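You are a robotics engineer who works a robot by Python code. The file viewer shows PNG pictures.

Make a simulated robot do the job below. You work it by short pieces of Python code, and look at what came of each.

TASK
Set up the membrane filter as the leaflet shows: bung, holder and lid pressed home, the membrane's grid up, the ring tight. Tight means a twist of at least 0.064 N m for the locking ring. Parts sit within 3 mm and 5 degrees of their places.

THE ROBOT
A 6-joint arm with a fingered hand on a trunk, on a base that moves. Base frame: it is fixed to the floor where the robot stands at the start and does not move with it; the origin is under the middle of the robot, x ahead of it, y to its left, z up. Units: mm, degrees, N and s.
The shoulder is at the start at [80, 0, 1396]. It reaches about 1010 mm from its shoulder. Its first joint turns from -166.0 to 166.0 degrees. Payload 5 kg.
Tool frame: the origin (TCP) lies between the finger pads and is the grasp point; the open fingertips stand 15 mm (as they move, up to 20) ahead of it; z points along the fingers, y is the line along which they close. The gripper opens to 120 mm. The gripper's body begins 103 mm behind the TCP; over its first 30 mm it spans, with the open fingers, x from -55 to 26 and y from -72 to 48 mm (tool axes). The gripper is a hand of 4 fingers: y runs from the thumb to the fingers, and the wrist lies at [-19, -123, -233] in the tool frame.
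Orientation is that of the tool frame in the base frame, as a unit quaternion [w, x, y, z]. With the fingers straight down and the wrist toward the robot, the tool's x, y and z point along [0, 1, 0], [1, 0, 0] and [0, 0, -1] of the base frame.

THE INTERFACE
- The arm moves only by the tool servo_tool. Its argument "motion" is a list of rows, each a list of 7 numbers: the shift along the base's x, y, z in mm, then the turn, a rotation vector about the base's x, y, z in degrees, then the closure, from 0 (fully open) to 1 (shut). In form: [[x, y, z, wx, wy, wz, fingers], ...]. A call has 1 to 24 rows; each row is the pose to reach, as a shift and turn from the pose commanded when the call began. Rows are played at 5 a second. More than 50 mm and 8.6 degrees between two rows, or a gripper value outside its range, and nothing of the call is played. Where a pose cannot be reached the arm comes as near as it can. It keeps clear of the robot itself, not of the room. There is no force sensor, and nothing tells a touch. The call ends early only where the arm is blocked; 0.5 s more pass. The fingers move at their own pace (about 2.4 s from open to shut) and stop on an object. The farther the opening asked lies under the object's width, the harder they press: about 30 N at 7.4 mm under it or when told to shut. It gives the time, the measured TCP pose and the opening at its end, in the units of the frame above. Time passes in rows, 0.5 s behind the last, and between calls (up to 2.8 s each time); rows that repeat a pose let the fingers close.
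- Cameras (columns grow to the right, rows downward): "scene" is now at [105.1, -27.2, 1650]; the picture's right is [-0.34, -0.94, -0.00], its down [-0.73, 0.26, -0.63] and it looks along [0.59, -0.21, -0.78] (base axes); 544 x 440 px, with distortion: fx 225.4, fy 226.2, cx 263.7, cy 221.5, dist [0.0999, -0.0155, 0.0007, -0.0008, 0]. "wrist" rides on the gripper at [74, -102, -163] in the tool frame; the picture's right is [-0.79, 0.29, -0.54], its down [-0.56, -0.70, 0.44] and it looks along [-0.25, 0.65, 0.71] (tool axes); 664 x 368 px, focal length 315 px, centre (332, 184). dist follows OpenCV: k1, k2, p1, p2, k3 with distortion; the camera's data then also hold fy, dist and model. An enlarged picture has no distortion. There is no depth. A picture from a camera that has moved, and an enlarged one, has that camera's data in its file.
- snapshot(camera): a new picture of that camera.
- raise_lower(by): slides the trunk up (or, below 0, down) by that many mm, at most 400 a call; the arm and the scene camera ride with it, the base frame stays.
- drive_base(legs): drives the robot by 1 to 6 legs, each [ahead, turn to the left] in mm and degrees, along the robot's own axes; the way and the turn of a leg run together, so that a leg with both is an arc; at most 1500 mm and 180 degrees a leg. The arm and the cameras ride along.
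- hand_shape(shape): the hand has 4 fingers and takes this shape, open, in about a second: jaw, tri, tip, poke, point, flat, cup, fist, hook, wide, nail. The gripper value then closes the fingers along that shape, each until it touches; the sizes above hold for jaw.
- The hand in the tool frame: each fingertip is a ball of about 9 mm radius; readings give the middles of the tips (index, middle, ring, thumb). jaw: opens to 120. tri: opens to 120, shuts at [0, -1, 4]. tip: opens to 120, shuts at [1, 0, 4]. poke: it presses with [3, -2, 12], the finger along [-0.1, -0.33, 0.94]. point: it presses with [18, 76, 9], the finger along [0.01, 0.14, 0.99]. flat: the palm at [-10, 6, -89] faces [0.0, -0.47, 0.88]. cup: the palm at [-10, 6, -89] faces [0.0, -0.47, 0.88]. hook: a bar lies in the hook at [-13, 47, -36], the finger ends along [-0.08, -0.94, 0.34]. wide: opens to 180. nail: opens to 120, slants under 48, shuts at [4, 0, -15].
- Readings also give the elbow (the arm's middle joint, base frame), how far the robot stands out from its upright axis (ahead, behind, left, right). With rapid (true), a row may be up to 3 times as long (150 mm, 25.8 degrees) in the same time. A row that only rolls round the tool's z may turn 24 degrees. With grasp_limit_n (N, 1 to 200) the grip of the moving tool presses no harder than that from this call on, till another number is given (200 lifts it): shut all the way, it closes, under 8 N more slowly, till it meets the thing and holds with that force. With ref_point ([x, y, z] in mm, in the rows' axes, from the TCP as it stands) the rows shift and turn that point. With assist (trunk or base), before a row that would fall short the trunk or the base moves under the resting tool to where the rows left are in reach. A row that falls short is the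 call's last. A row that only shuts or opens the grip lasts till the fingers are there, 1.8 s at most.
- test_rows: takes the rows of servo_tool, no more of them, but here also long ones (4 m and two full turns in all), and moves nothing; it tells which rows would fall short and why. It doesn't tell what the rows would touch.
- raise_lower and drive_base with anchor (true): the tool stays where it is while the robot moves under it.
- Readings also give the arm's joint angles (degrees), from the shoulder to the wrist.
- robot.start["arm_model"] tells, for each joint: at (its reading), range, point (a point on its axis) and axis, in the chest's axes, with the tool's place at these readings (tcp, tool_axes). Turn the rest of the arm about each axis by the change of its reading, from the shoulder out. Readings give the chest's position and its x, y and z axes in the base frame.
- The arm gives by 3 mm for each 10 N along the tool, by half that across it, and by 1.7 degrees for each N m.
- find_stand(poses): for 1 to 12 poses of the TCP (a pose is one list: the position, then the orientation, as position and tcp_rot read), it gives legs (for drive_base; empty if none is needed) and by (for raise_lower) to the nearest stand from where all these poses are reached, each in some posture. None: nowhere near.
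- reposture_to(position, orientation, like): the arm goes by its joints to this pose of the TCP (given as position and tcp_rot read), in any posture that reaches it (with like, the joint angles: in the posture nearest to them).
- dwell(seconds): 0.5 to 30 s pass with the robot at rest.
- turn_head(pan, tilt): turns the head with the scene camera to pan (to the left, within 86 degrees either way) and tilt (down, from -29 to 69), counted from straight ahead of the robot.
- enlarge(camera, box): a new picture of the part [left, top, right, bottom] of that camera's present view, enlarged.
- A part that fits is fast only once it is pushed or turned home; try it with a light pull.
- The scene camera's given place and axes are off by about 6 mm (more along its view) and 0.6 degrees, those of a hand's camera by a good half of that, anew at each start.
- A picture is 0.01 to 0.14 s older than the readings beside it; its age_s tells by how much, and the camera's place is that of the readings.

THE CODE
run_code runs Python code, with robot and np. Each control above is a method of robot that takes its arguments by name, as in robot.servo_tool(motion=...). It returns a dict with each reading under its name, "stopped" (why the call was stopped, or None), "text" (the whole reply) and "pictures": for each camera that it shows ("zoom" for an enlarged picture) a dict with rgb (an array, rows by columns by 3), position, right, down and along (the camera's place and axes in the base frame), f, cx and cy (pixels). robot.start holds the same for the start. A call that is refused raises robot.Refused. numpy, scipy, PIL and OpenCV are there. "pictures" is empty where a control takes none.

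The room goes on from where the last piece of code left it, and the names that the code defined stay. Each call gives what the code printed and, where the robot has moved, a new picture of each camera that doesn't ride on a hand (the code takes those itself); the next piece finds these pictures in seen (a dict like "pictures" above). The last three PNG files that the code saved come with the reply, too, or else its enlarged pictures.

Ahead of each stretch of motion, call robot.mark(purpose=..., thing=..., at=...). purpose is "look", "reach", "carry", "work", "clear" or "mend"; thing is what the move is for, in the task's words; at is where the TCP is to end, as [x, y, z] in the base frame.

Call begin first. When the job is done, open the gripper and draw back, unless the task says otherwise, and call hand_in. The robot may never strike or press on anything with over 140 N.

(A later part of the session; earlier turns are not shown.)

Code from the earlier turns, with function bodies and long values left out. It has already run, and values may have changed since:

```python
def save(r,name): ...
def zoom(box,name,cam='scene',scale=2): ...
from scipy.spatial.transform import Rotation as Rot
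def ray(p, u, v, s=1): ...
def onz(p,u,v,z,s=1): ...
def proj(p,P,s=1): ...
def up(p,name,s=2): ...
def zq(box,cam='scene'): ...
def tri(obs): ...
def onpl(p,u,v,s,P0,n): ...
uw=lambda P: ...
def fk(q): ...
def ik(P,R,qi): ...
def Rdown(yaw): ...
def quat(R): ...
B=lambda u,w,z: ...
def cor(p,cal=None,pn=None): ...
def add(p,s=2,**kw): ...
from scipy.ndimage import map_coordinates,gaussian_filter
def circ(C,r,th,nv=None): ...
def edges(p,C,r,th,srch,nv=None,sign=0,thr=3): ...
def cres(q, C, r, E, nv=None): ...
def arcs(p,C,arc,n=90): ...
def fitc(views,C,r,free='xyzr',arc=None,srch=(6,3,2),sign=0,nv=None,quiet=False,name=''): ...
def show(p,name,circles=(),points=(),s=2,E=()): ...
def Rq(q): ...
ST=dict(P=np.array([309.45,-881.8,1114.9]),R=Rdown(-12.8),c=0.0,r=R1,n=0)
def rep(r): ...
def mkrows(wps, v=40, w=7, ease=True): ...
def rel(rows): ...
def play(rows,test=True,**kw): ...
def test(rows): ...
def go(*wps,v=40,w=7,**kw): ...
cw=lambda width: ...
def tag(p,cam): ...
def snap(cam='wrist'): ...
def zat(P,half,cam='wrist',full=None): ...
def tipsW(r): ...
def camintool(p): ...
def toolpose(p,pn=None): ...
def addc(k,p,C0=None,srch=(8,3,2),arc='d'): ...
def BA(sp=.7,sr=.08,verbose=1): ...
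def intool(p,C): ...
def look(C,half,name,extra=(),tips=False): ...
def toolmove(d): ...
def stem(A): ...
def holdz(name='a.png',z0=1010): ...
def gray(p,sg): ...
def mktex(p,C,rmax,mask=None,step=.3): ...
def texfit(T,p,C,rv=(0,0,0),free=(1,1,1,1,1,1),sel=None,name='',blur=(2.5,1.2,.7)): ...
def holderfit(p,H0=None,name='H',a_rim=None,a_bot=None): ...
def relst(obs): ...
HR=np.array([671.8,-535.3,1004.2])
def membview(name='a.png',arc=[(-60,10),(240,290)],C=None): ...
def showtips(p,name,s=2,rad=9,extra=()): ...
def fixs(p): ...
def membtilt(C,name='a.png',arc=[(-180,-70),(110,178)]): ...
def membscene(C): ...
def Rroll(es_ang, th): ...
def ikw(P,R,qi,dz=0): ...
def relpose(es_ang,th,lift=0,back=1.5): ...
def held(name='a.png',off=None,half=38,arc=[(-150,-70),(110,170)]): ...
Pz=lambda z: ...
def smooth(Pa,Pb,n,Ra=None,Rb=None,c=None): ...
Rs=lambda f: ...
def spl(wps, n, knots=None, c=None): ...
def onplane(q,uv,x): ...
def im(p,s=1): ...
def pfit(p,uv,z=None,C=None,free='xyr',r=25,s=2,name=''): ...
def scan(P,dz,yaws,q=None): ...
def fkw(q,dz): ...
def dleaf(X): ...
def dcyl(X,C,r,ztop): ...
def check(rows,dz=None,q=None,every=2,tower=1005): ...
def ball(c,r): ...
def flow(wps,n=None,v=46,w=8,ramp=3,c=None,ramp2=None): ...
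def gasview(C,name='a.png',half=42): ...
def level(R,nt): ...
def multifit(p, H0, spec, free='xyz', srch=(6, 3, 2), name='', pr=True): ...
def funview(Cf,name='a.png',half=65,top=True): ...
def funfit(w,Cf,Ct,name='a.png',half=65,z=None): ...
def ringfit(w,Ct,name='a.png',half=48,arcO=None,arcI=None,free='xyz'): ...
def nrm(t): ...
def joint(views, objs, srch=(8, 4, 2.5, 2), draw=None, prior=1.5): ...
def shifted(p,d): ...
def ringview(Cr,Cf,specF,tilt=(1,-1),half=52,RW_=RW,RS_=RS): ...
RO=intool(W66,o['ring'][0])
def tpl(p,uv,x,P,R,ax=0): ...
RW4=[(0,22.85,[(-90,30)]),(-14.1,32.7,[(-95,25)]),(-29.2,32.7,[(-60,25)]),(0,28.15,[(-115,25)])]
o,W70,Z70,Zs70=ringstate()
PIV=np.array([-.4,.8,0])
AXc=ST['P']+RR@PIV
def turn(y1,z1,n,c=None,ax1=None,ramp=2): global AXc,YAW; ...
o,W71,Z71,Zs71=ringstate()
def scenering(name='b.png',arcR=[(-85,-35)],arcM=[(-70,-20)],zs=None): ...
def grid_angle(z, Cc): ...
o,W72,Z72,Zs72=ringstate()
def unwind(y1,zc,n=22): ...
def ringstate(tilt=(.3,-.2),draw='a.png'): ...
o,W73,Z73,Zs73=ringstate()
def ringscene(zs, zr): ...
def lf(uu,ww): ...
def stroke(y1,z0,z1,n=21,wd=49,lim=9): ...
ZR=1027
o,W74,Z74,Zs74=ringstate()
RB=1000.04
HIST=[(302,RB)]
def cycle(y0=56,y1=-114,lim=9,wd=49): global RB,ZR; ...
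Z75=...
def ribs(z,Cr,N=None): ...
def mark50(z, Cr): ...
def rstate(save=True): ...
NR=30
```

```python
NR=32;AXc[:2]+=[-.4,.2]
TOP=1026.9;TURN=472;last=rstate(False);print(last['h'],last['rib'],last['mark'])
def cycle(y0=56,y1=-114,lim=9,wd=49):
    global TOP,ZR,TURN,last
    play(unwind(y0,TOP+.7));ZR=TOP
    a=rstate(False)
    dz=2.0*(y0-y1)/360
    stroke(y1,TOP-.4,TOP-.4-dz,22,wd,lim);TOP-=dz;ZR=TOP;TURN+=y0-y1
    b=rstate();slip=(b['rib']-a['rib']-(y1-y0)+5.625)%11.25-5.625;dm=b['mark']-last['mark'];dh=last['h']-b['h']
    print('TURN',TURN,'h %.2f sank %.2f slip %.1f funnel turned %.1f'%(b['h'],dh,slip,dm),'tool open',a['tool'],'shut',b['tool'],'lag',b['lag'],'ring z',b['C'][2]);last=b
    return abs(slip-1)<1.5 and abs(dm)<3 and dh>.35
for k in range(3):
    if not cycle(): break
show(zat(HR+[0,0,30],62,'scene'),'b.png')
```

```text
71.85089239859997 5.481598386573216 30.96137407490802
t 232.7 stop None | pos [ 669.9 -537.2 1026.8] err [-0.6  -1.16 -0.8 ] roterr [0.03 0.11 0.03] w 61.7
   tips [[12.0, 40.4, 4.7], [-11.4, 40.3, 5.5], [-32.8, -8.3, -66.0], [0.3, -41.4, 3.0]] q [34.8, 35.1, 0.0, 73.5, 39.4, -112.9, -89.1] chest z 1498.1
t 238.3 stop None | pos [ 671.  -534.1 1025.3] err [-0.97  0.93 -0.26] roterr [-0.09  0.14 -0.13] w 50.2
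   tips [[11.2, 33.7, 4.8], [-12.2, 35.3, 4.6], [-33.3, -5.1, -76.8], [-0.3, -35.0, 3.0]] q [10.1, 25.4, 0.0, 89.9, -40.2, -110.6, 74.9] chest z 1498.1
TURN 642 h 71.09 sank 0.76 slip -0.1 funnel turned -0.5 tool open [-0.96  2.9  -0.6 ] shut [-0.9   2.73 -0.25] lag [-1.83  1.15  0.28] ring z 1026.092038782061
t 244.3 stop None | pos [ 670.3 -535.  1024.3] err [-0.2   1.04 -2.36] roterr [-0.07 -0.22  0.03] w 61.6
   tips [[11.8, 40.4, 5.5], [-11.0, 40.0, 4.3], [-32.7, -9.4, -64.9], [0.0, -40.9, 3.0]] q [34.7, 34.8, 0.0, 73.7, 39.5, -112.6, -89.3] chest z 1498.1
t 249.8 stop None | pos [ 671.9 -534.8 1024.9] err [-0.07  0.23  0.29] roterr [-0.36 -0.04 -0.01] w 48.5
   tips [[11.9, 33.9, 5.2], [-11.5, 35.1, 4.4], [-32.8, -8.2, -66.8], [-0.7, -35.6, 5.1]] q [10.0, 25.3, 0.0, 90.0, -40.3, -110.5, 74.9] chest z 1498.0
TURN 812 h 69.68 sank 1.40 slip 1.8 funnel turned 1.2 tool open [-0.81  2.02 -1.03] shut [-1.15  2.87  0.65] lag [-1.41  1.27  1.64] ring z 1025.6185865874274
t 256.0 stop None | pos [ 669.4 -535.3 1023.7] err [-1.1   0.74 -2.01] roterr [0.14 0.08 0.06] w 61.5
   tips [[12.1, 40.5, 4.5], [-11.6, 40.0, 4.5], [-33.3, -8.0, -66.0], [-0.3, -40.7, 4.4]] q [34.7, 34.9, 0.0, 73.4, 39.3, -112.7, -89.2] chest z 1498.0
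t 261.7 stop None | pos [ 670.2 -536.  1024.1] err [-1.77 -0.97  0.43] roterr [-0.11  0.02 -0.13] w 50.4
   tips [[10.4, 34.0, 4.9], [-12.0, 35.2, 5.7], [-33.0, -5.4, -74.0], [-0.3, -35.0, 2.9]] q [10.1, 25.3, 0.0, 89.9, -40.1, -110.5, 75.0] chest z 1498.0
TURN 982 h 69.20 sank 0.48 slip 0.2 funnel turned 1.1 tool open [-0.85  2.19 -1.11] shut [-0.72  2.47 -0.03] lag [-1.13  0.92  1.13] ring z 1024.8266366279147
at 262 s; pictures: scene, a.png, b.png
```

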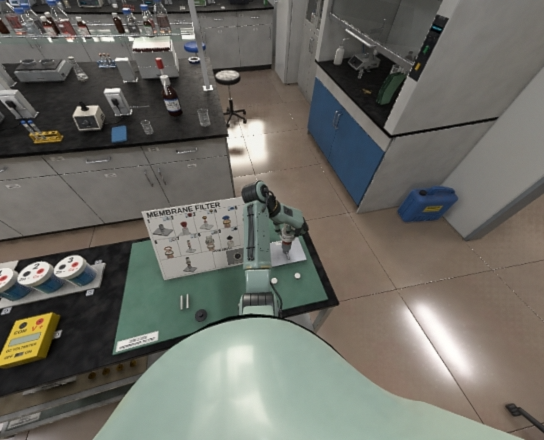

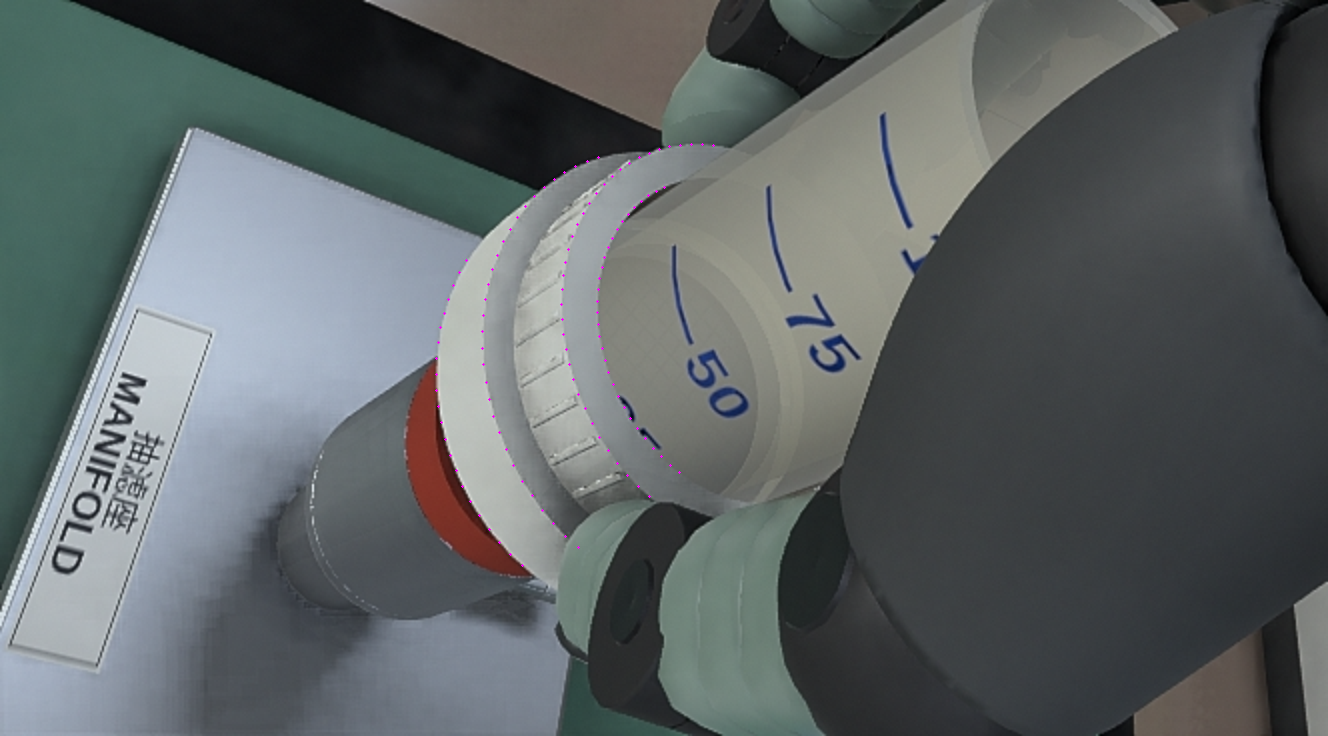

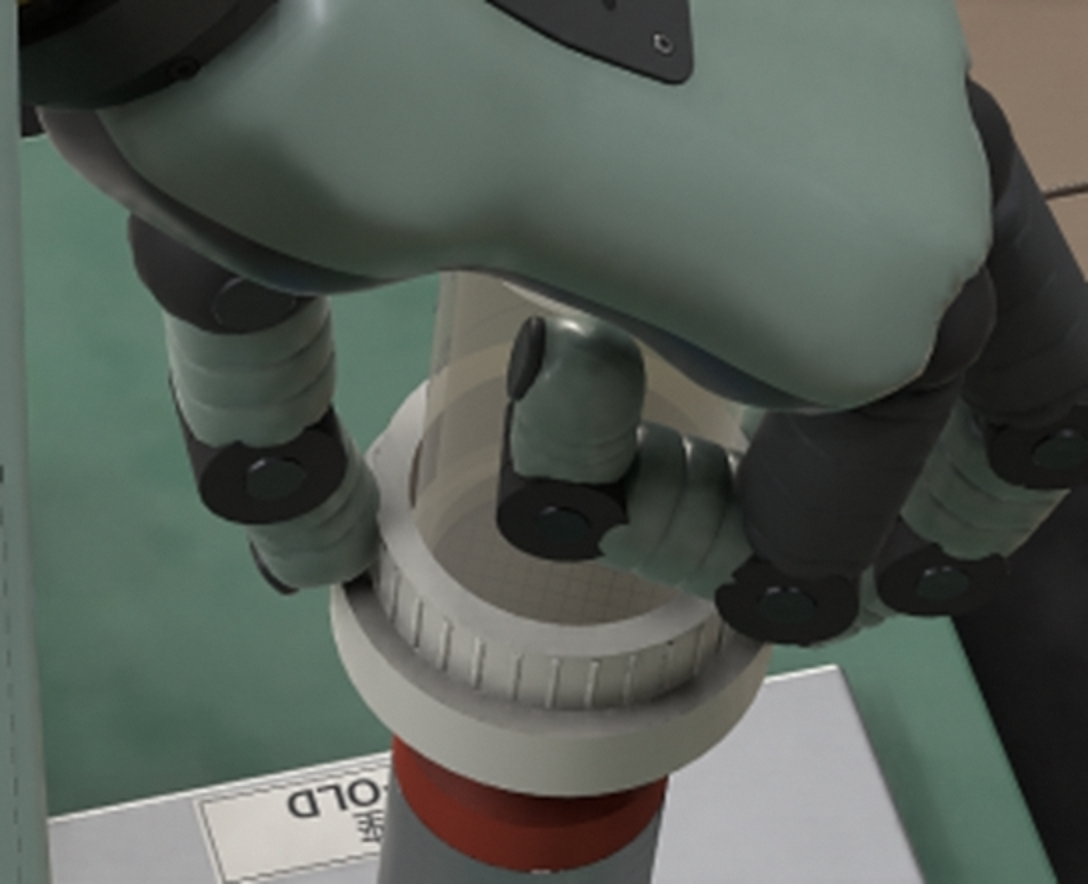

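```python
def cycle(y0=56,y1=-114,lim=9,wd=49):
    global TOP,ZR,TURN,last
    play(unwind(y0,TOP+1.2));ZR=TOP
    a=rstate(False)
    dz=2.0*(y0-y1)/360
    stroke(y1,TOP+.2,TOP+.2-dz,22,wd,lim);TOP-=dz;ZR=TOP;TURN+=y0-y1
    b=rstate();slip=(b['rib']-a['rib']-(y1-y0)+5.625)%11.25-5.625;dm=b['mark']-last['mark'];dh=last['h']-b['h']
    print('TURN',TURN,'h %.2f sank %.2f slip %.1f funnel turned %.1f'%(b['h'],dh,slip,dm),'tool open',a['tool'],'shut',b['tool'],'lag',b['lag'],'ring z',b['C'][2]);last=b
    return abs(slip-.8)<1.6 and abs(dm)<3 and dh>.3
for k in range(3):
    if not cycle(): break
show(zat(HR+[0,0,30],62,'scene'),'b.png')
```

```text
t 267.8 stop None | pos [ 670.1 -535.  1023.4] err [-0.4   1.04 -1.87] roterr [ 0.11 -0.03  0.17] w 60.8
   tips [[12.0, 40.4, 5.4], [-10.7, 39.9, 5.6], [-33.2, -8.9, -66.1], [-0.4, -40.7, 4.2]] q [34.7, 34.9, 0.0, 73.4, 39.4, -112.8, -89.2] chest z 1498.1
t 273.7 stop None | pos [ 670.7 -534.3 1024.3] err [-1.27  0.73  0.98] roterr [-0.22  0.05 -0.13] w 50.4
   tips [[11.2, 33.5, 4.3], [-11.0, 34.7, 3.4], [-32.5, -6.6, -76.1], [1.3, -34.9, 3.3]] q [10.1, 25.3, 0.0, 89.8, -40.2, -110.4, 75.0] chest z 1498.0
TURN 1152 h 70.35 sank -1.15 slip 3.1 funnel turned -58.3 tool open [-1.2   2.    0.33] shut [-1.63  2.82  0.07] lag [-1.49  0.53  0.77] ring z 1024.0292602367936
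at 274 s; pictures: scene, a.png, b.png
```

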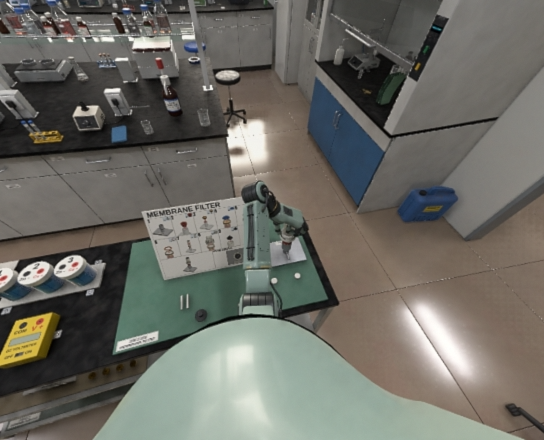

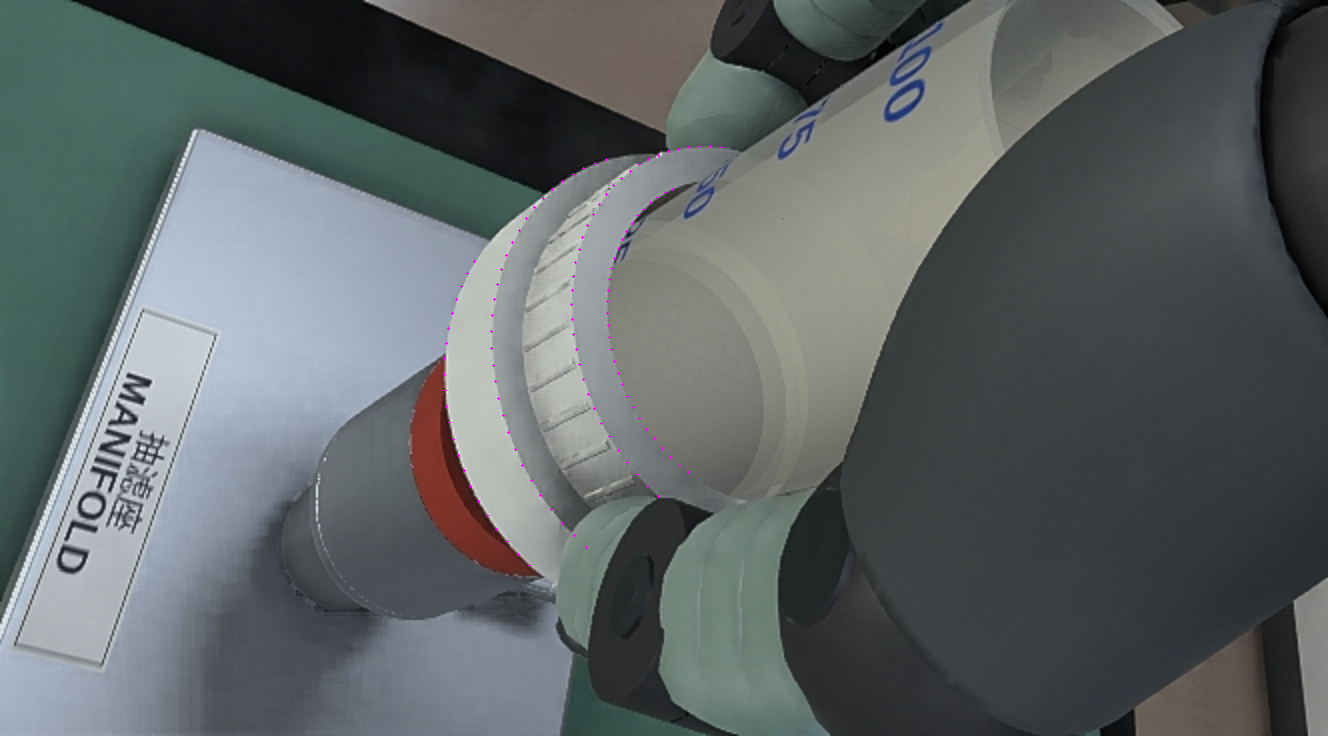

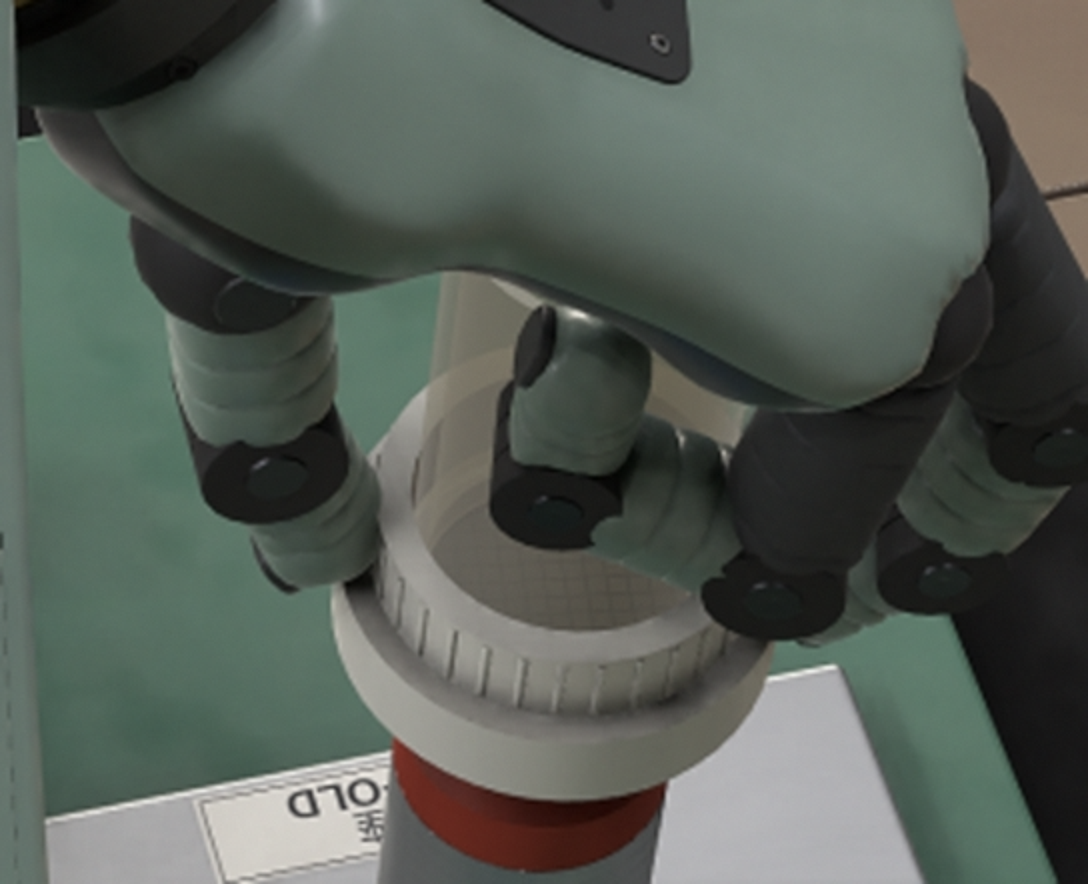

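```python
zs=zat(HR+[0,0,-10],42,'scene')
gm_=fitc(zs,np.array([671.2,-536.,956.8]),21,free='xy',arc=[(-70,60)],srch=(10,4,2),name='man top')
g1=fitc(zs,np.r_[gm_['C'][:2],995.7],32.7,free='z',arc=[(-40,30)],srch=(6,3,2),name='ring bottom')
g2=fitc(zs,np.r_[gm_['C'][:2],968.9],21,free='z',arc=[(-40,40)],srch=(5,3,2),name='bung top')
show(zs,'a.png',[gm_,g1,g2])
for z_ in (Zs70,Zs73):
    m_=fitc(z_,np.array([671.2,-536.,956.8]),21,free='xy',arc=[(-70,60)],srch=(10,4,2),quiet=True);fitc(z_,np.r_[m_['C'][:2],968.9],21,free='z',arc=[(-40,40)],srch=(5,3,2),name='bung top before')
s=snap('scene');zl=zat(lf(.19,28),22,'scene',s);print(zl['f']/s['f']);show(zl,'b.png')
zz=zat(last['C']+[0,0,55],32,full=last['w']);show(zz,'c.png')
```

```text
man top C [ 670.98 -535.99  956.8 ] dia 42.00 tilt  n 32 mad 0.09
ring bottom C [ 670.98 -535.99  994.51] dia 65.40 tilt  n 17 mad 0.57
bung top C [ 670.98 -535.99  969.16] dia 42.00 tilt  n 21 mad 0.13
bung top before C [ 670.91 -536.01  969.21] dia 42.00 tilt  n 21 mad 0.16
bung top before C [ 670.99 -535.97  969.23] dia 42.00 tilt  n 21 mad 0.16
16.955190771960957
at 274 s; pictures: a.png, b.png, c.png
```

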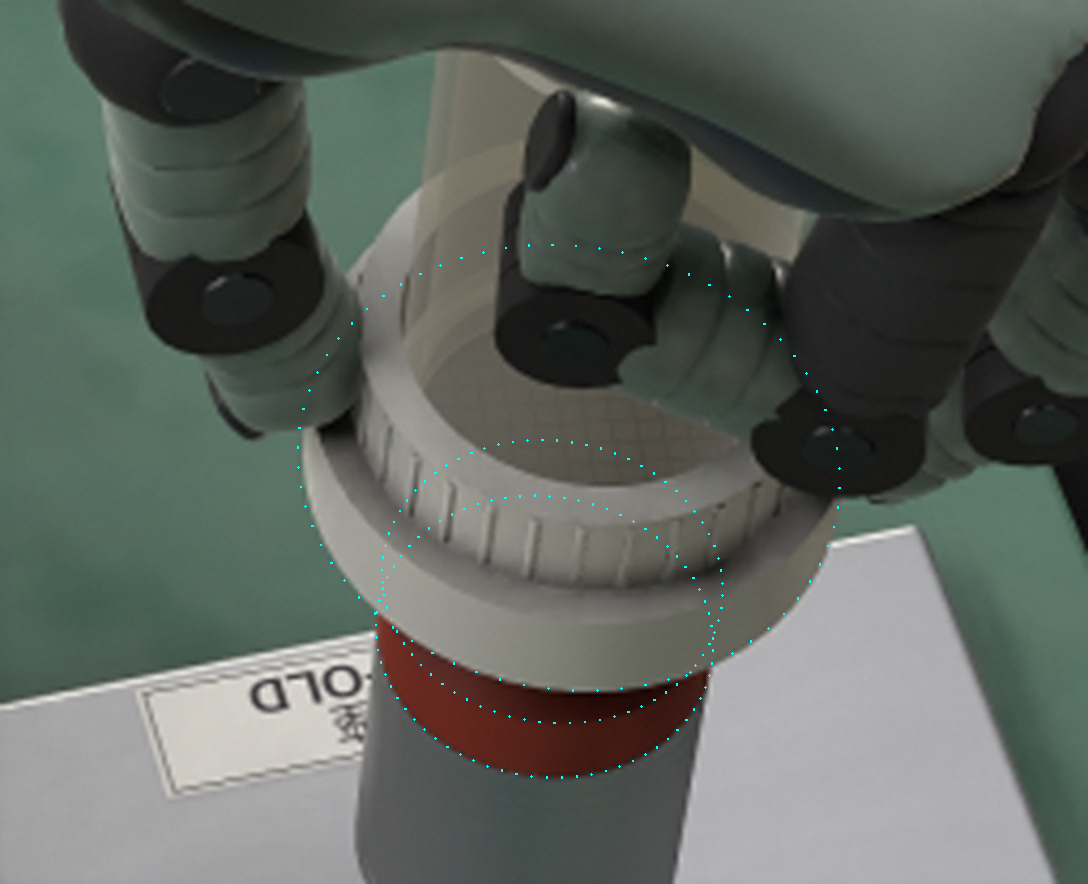

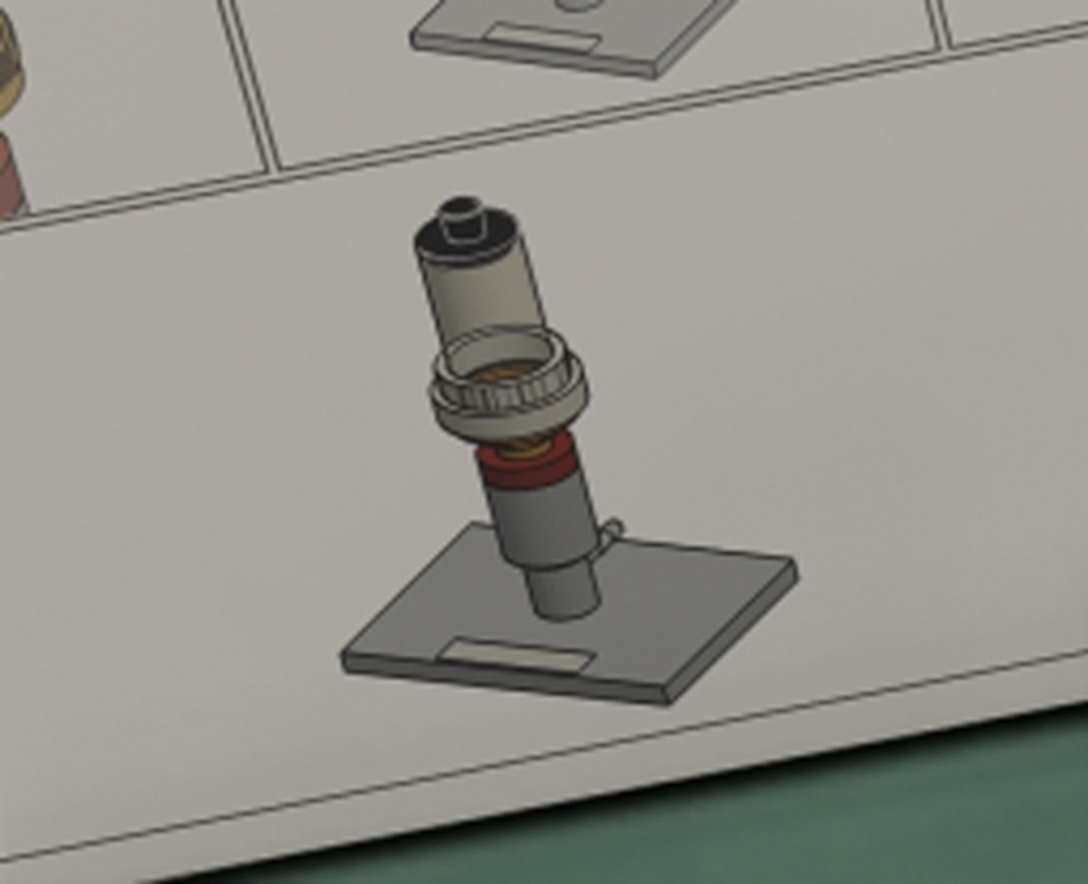

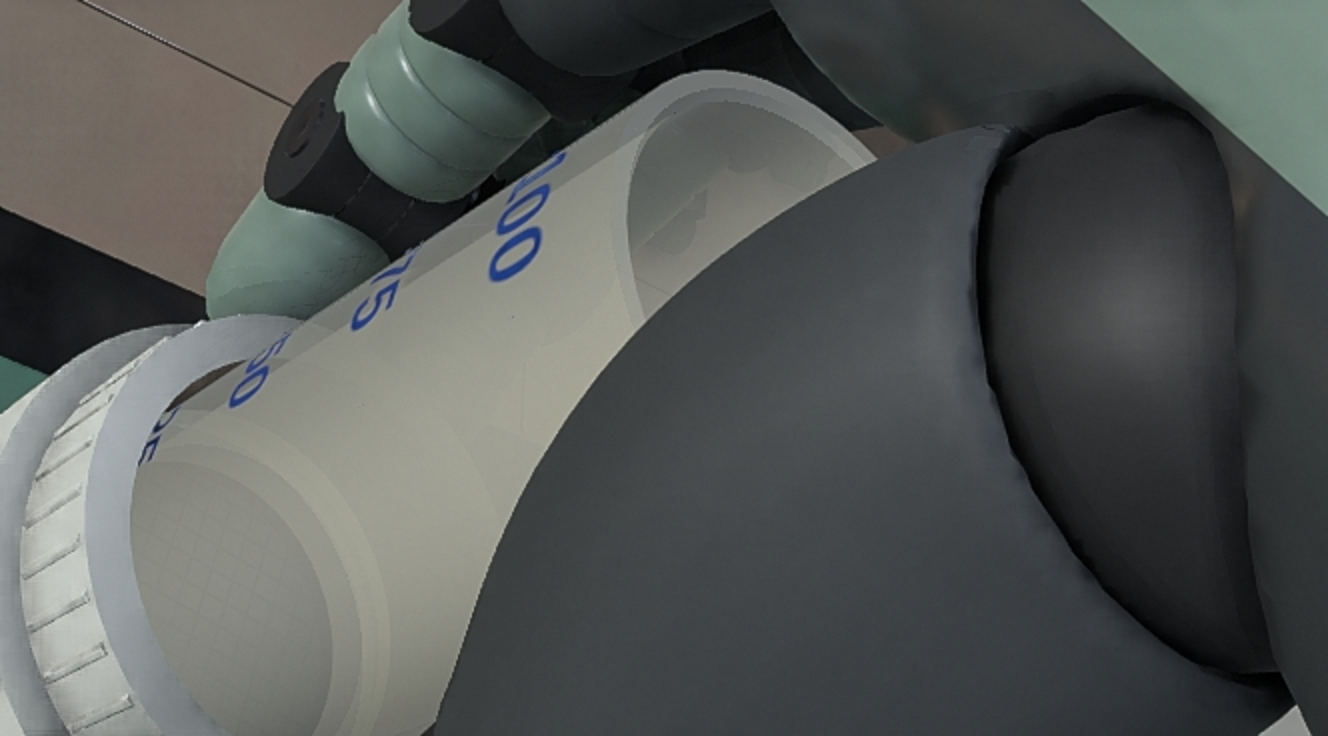

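```python
def sgrid():
    zs=zat(HR+[0,0,-5],42,'scene');return zs
TOP=1023.9;ZR=TOP
play(unwind(-75,TOP+1.4,n=6))
a=rstate();print('h %.2f rib %.1f mark %.1f'%(a['h'],a['rib'],a['mark']),a['tool'],a['lag'],a['C'])
def gridang(z,Cr):
    q=cor(z);d=np.array(q['position'])-Cr;d[2]=0;d/=np.linalg.norm(d);Cc=np.r_[Cr[:2],Cr[2]-26]
    g=np.arange(-8,8.01,.15);X,Y=np.meshgrid(g,g)
    Pn=Cc-11*d+np.c_[X.ravel(),Y.ravel(),0*X.ravel()];uv=proj(q,Pn);I=map_coordinates(z['rgb'].astype(float).mean(2),[uv[:,1],uv[:,0]],order=1).reshape(X.shape)
    I=np.clip(I-gaussian_filter(I,6),-2,2);I*=np.exp(-(X**2+Y**2)/50);an=np.arange(0,90,.5)
    best=[max(sum(abs((I*np.exp(2j*np.pi*k*(X*np.cos(t)+Y*np.sin(t))/pp)).sum()) for t in np.radians([b,b+90]) for k in(1,2)) for pp in (3.0,3.05,3.1,3.15,3.2)) for b in an]
    return an[np.argmax(best)],round(max(best)/np.median(best),1)
print(gridang(Z75,np.array([667.82,-536.67,1026.77])),gridang(last['z'],last['C']),gridang(a['z'],a['C']))
zs=sgrid();m_=fitc(zs,np.array([671.2,-536.,956.8]),21,free='xy',arc=[(-70,60)],srch=(10,4,2),name='man top');g1=fitc(zs,np.r_[m_['C'][:2],995.],32.7,free='z',arc=[(-40,30)],srch=(6,3,2),name='ring bottom');show(zs,'b.png',[g1])
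```

```text
t 276.1 stop None | pos [ 672.  -534.4 1024.2] err [ 0.54  0.32 -1.1 ] roterr [-0.13  0.1   0.17] w 61.8
   tips [[10.7, 39.2, 4.9], [-12.3, 39.7, 3.9], [-32.7, -7.9, -66.2], [-0.1, -41.5, 4.4]] q [14.8, 15.8, 0.0, 104.7, -26.4, -93.0, 39.2] chest z 1498.1
h 68.62 rib 3.1 mark nan [-2.15  2.1   0.65] [-2.11  1.22 -0.65] [ 667.81 -536.08 1024.01]
(np.float64(29.0), np.float64(2.1)) (np.float64(68.0), np.float64(8.8)) (np.float64(68.5), np.float64(16.0))
man top C [ 670.97 -535.91  956.8 ] dia 42.00 tilt  n 33 mad 0.08
ring bottom C [ 670.97 -535.91  994.45] dia 65.40 tilt  n 18 mad 0.27
at 276 s; pictures: scene, a.png, b.png
```

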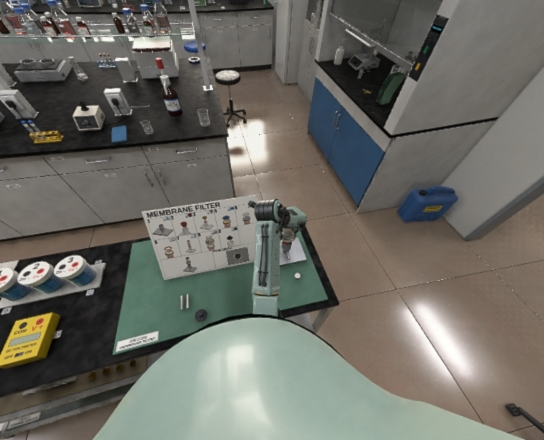

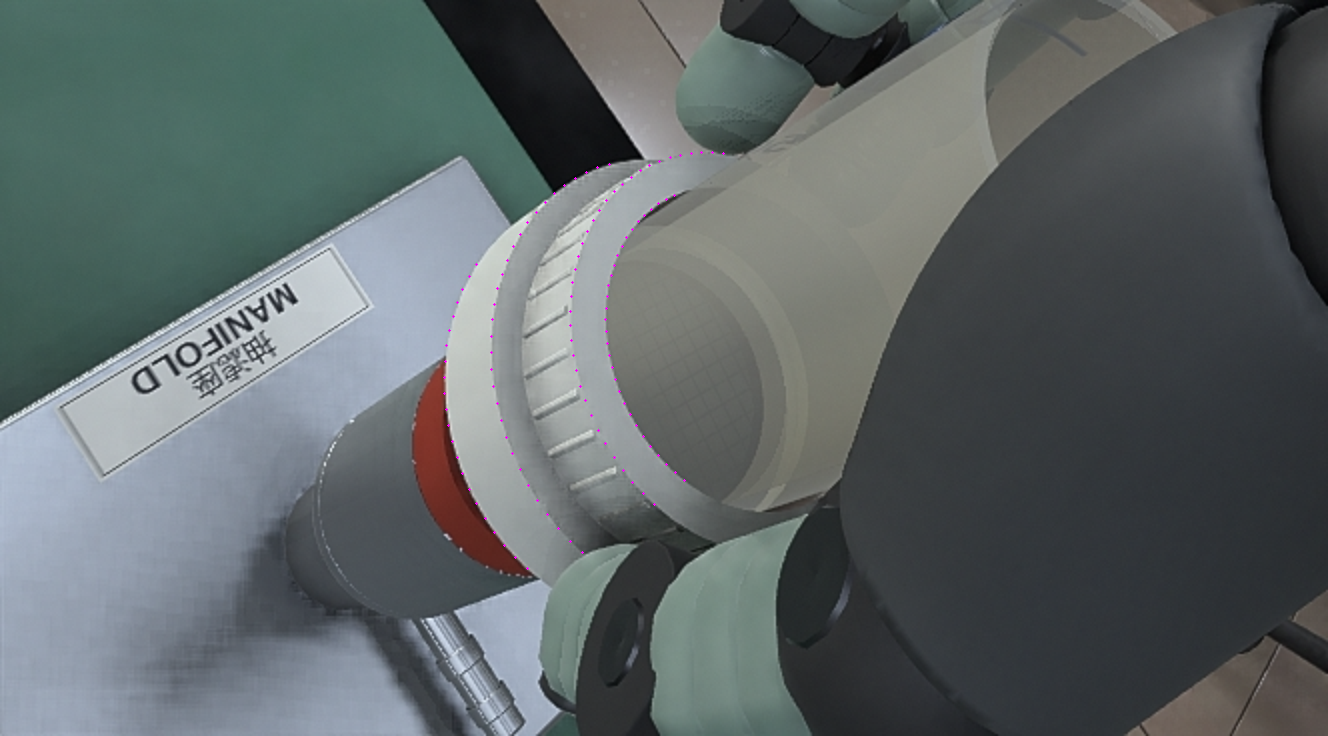

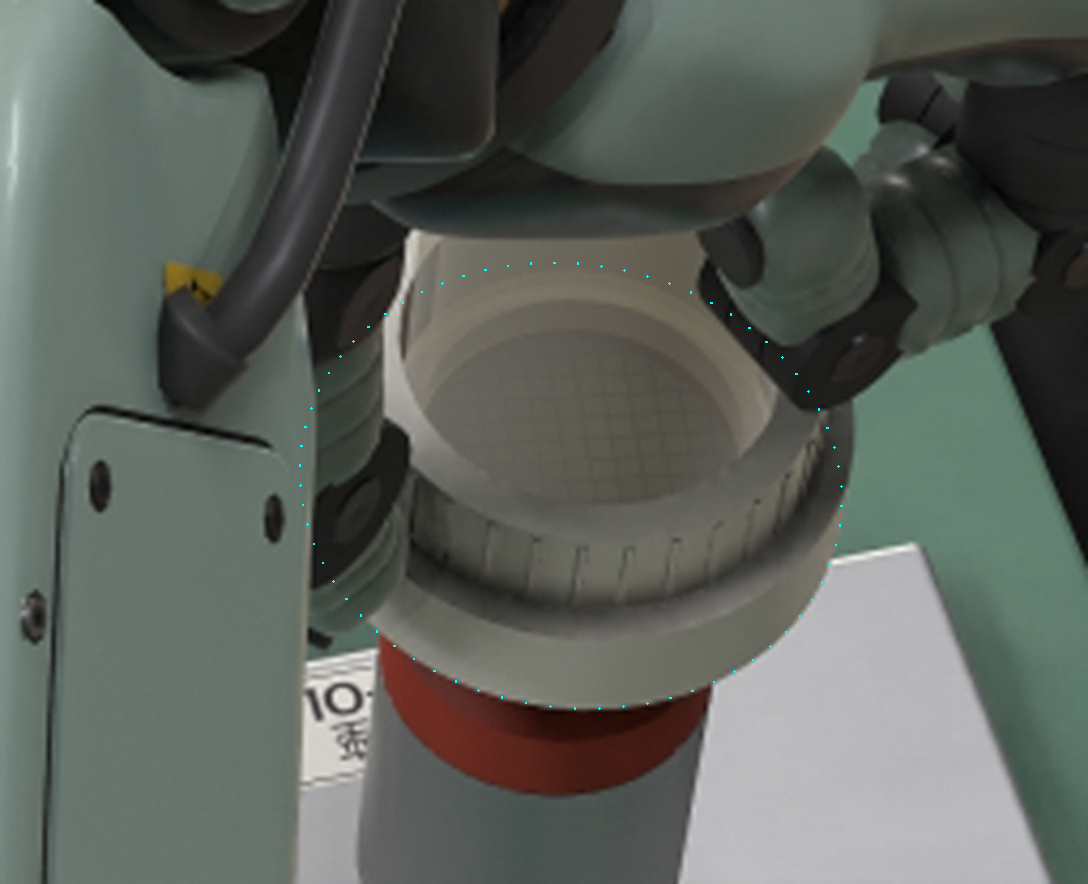

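```python
P0=ST['P'].copy();Pa=toolmove([-1.2,-.3,0]);Pb=Pa+[0,0,-5.5];AXc=Pb+ST['R']@PIV
rows=[(Pa,ST['R'],cw(48)),(Pa+[0,0,-2.5],ST['R'],cw(48)),(Pb,ST['R'],cw(48))];ST['P']=Pb;rows+=turn(-95,Pb[2],4,c=cw(48),ramp=1.5);ST['P']=P0
play(rows,grasp_limit_n=11)
b=rstate();print('h %.2f rib %.1f'%(b['h'],b['rib']),b['tool'],b['lag'],b['C'],gridang(b['z'],b['C']))
zs=sgrid();m_=fitc(zs,np.array([671.2,-536.,956.8]),21,free='xy',arc=[(-70,60)],srch=(10,4,2),name='man top');g1=fitc(zs,np.r_[m_['C'][:2],995.],32.7,free='z',arc=[(-40,30)],srch=(6,3,2),name='ring bottom');show(zs,'b.png',[g1])
```

```text
t 278.0 stop None | pos [ 670.4 -534.3 1023. ] err [-0.11  0.56  3.2 ] roterr [-0.47 -0.21 -0.04] w 49.7
   tips [[12.2, 33.9, 5.4], [-10.7, 35.2, 5.1], [-33.8, -7.5, -73.0], [0.1, -34.9, 3.1]] q [11.4, 19.7, 0.0, 98.3, -35.8, -101.2, 58.3] chest z 1498.7
h 69.20 rib -2.3 [-0.51  2.89 -0.71] [-1.03  0.71  2.89] [ 668.72 -536.98 1023.42] (np.float64(56.0), np.float64(12.8))
man top C [ 670.88 -535.92  956.8 ] dia 42.00 tilt  n 32 mad 0.11
ring bottom C [ 670.88 -535.92  995.31] dia 65.40 tilt  n 18 mad 0.55
at 278 s; pictures: scene, a.png, b.png
```

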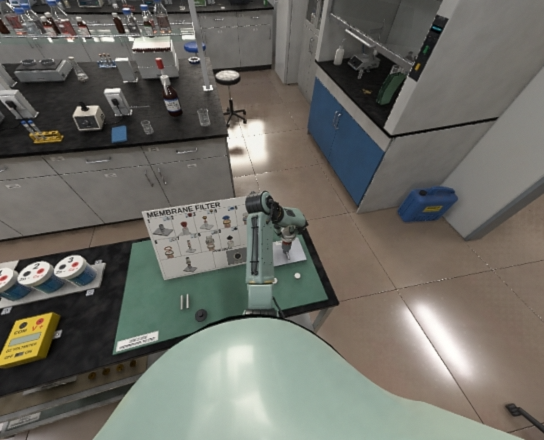

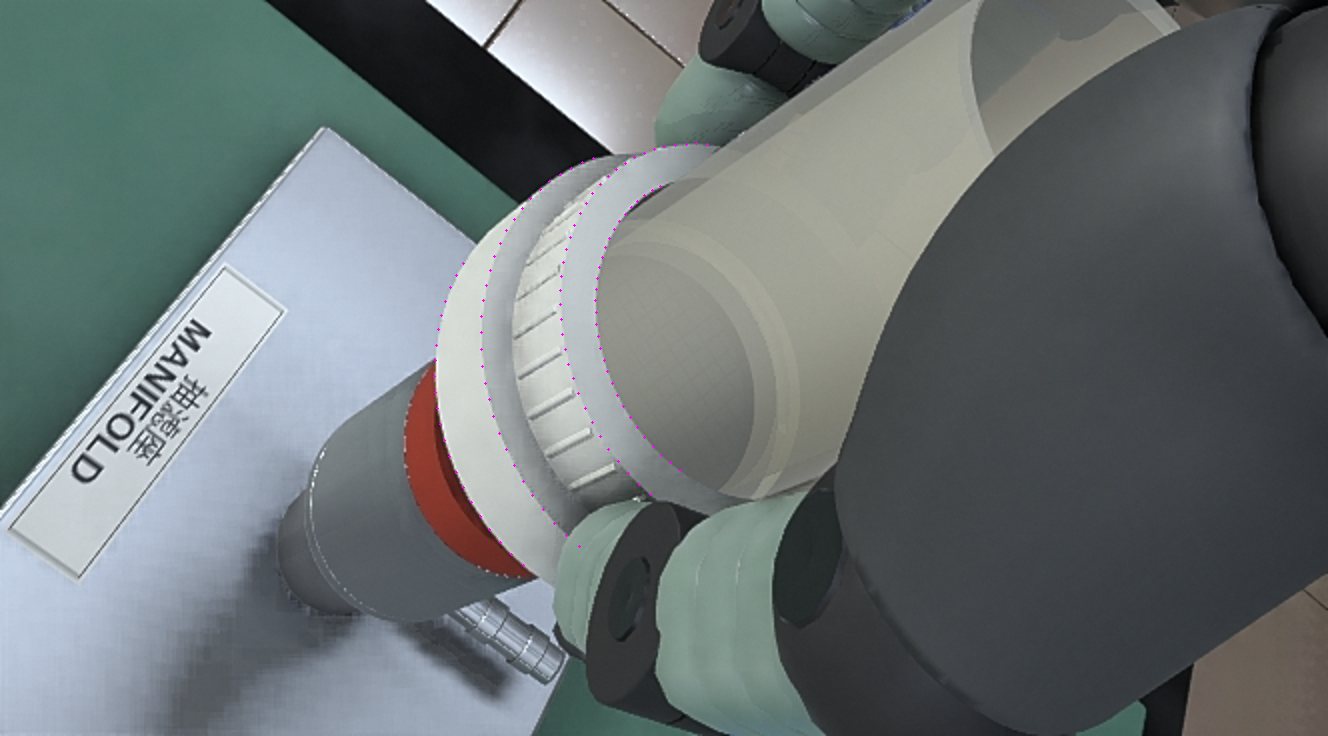

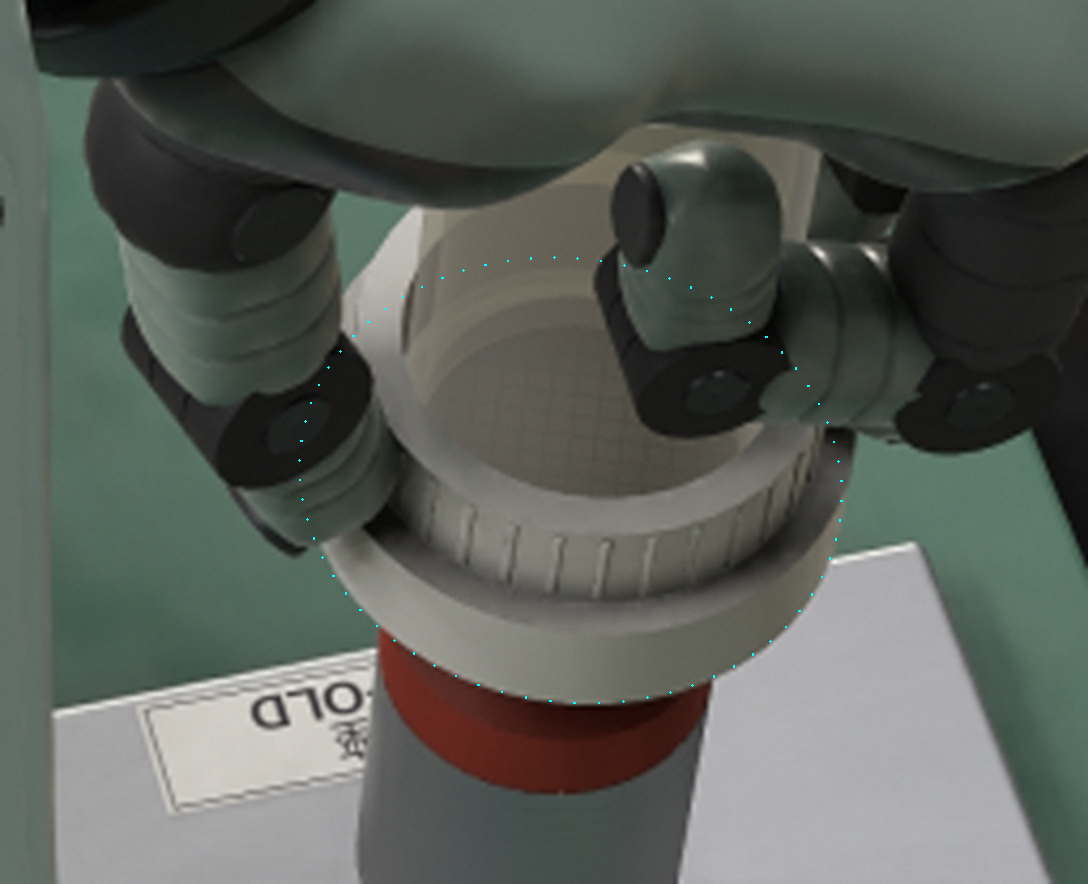

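```python
P0=ST['P'].copy();Pb=P0+[0,0,-4.5]
rows=[(P0+[0,0,-2],ST['R'],cw(46)),(Pb,ST['R'],cw(46))];ST['P']=Pb;rows+=turn(-115,Pb[2],4,c=cw(46),ramp=1.5);ST['P']=P0
play(rows,grasp_limit_n=17)
b2=rstate();print('h %.2f rib %.1f'%(b2['h'],b2['rib']),b2['tool'],b2['lag'],b2['C'],gridang(b2['z'],b2['C']))
zs=sgrid();m_=fitc(zs,np.array([671.2,-536.,956.8]),21,free='xy',arc=[(-70,60)],srch=(10,4,2),name='man top');g1=fitc(zs,np.r_[m_['C'][:2],995.],32.7,free='z',arc=[(-40,30)],srch=(6,3,2),name='ring bottom');show(zs,'b.png',[g1])
```

```text
t 279.7 stop None | pos [ 671.4 -534.8 1022.2] err [0.66 0.26 6.9 ] roterr [-0.68 -0.44  0.4 ] w 48.3
   tips [[11.0, 32.2, 5.2], [-12.5, 33.7, 4.2], [-33.9, -4.3, -77.0], [-0.6, -34.8, 3.6]] q [10.1, 25.2, 0.0, 89.4, -40.2, -109.9, 76.1] chest z 1498.6
h 68.28 rib 1.5 [-0.88  1.94 -1.11] [-1.49  0.8   6.8 ] [ 667.64 -535.64 1023.21] (np.float64(39.0), np.float64(13.2))
man top C [ 670.93 -535.98  956.8 ] dia 42.00 tilt  n 33 mad 0.12
ring bottom C [ 670.93 -535.98  995.65] dia 65.40 tilt  n 18 mad 0.28
at 280 s; pictures: scene, a.png, b.png
```

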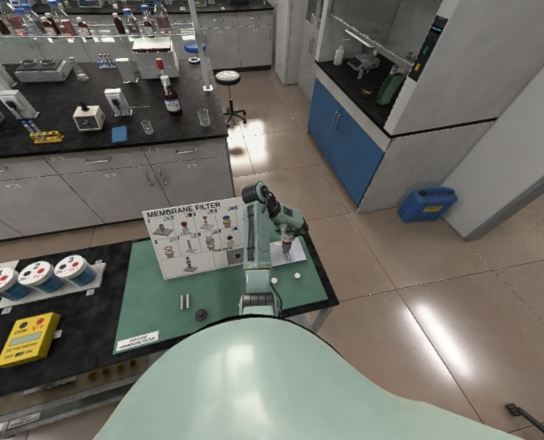

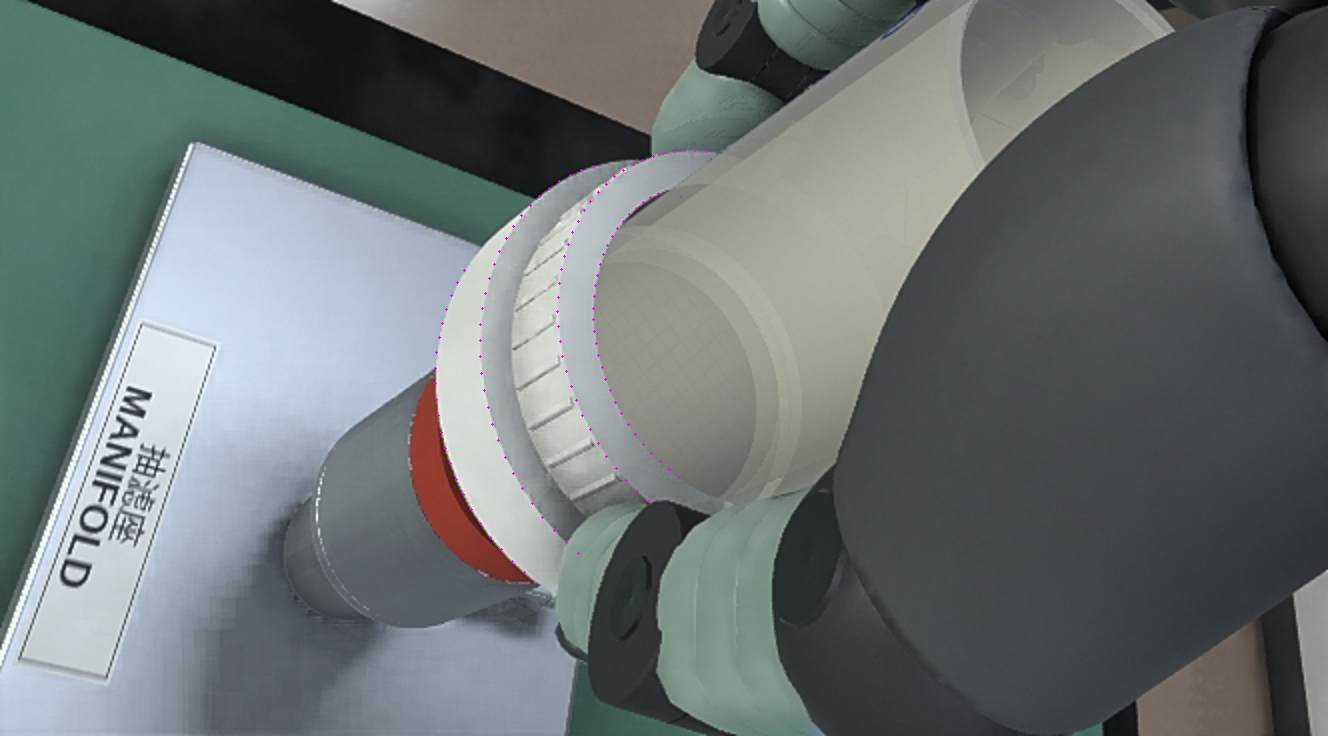

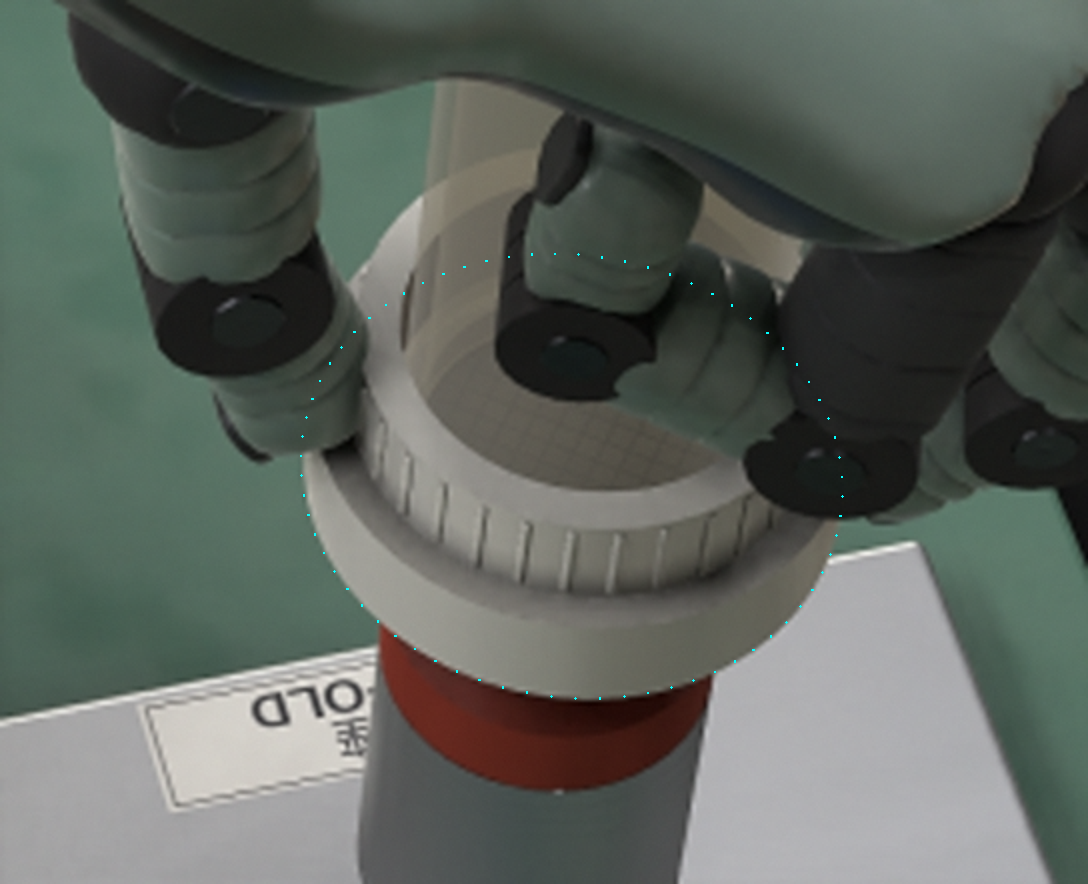

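```python
print('loaded before',last['rib'],'free',a['rib'])
P0=ST['P'].copy();P1=P0.copy();P1[2]=1024.5
robot.mark(purpose='clear',thing='locking ring',at=[float(P1[0]),float(P1[1]),1125.])
play([(P0+[0,0,4],ST['R'],cw(46)),(P1+[0,0,-1.5],ST['R'],cw(50)),(P1,ST['R'],cw(62)),(P1,ST['R'],cw(62))],grasp_limit_n=9)
b3=rstate();print('h %.2f rib %.1f'%(b3['h'],b3['rib']),b3['tool'],b3['lag'],b3['C'],gridang(b3['z'],b3['C']))
zs=sgrid();m_=fitc(zs,np.array([671.2,-536.,956.8]),21,free='xy',arc=[(-70,60)],srch=(10,4,2),name='man top');g1=fitc(zs,np.r_[m_['C'][:2],995.],32.7,free='z',arc=[(-40,30)],srch=(6,3,2),name='ring bottom');show(zs,'b.png',[g1])
for k_ in (last,a,b,b2,b3): print(k_['w']['rd']['tcp_rot'], np.degrees(Rot.from_matrix(toolpose(k_['w'])[1]@k_['w']['cmd'][1].T).as_rotvec()))
```

```text
loaded before 3.8769539827329065 free 3.0710615131101284
t 281.0 stop None | pos [ 669.4 -535.5 1022.2] err [-1.34 -0.44 -2.3 ] roterr [-0.05 -0.22  0.18] w 60.1
   tips [[12.9, 40.2, 6.0], [-11.9, 39.8, 4.2], [-33.7, -6.7, -73.2], [0.1, -41.0, 3.5]] q [10.2, 25.4, 0.0, 89.7, -40.0, -110.7, 75.7] chest z 1499.0
h 68.08 rib -0.2 [-0.31  1.99  0.19] [-0.16  0.07 -0.44] [ 669.47 -536.67 1023.87] (np.float64(37.5), np.float64(10.7))
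man top C [ 670.93 -535.97  956.8 ] dia 42.00 tilt  n 33 mad 0.11
ring bottom C [ 670.93 -535.97  995.56] dia 65.40 tilt  n 18 mad 0.13
[0.002, 0.978, -0.209, 0.0] [-0.18  0.05  0.  ]
[0.001, 0.991, 0.132, -0.001] [-0.13  0.1   0.05]
[0.004, 0.999, -0.044, 0.002] [-0.53 -0.21  0.05]
[0.005, 0.977, -0.213, 0.005] [-0.55 -0.42  0.48]
[0.0, 0.977, -0.215, 0.002] [-0.13 -0.14  0.14]
at 281 s; pictures: scene, a.png, b.png
```

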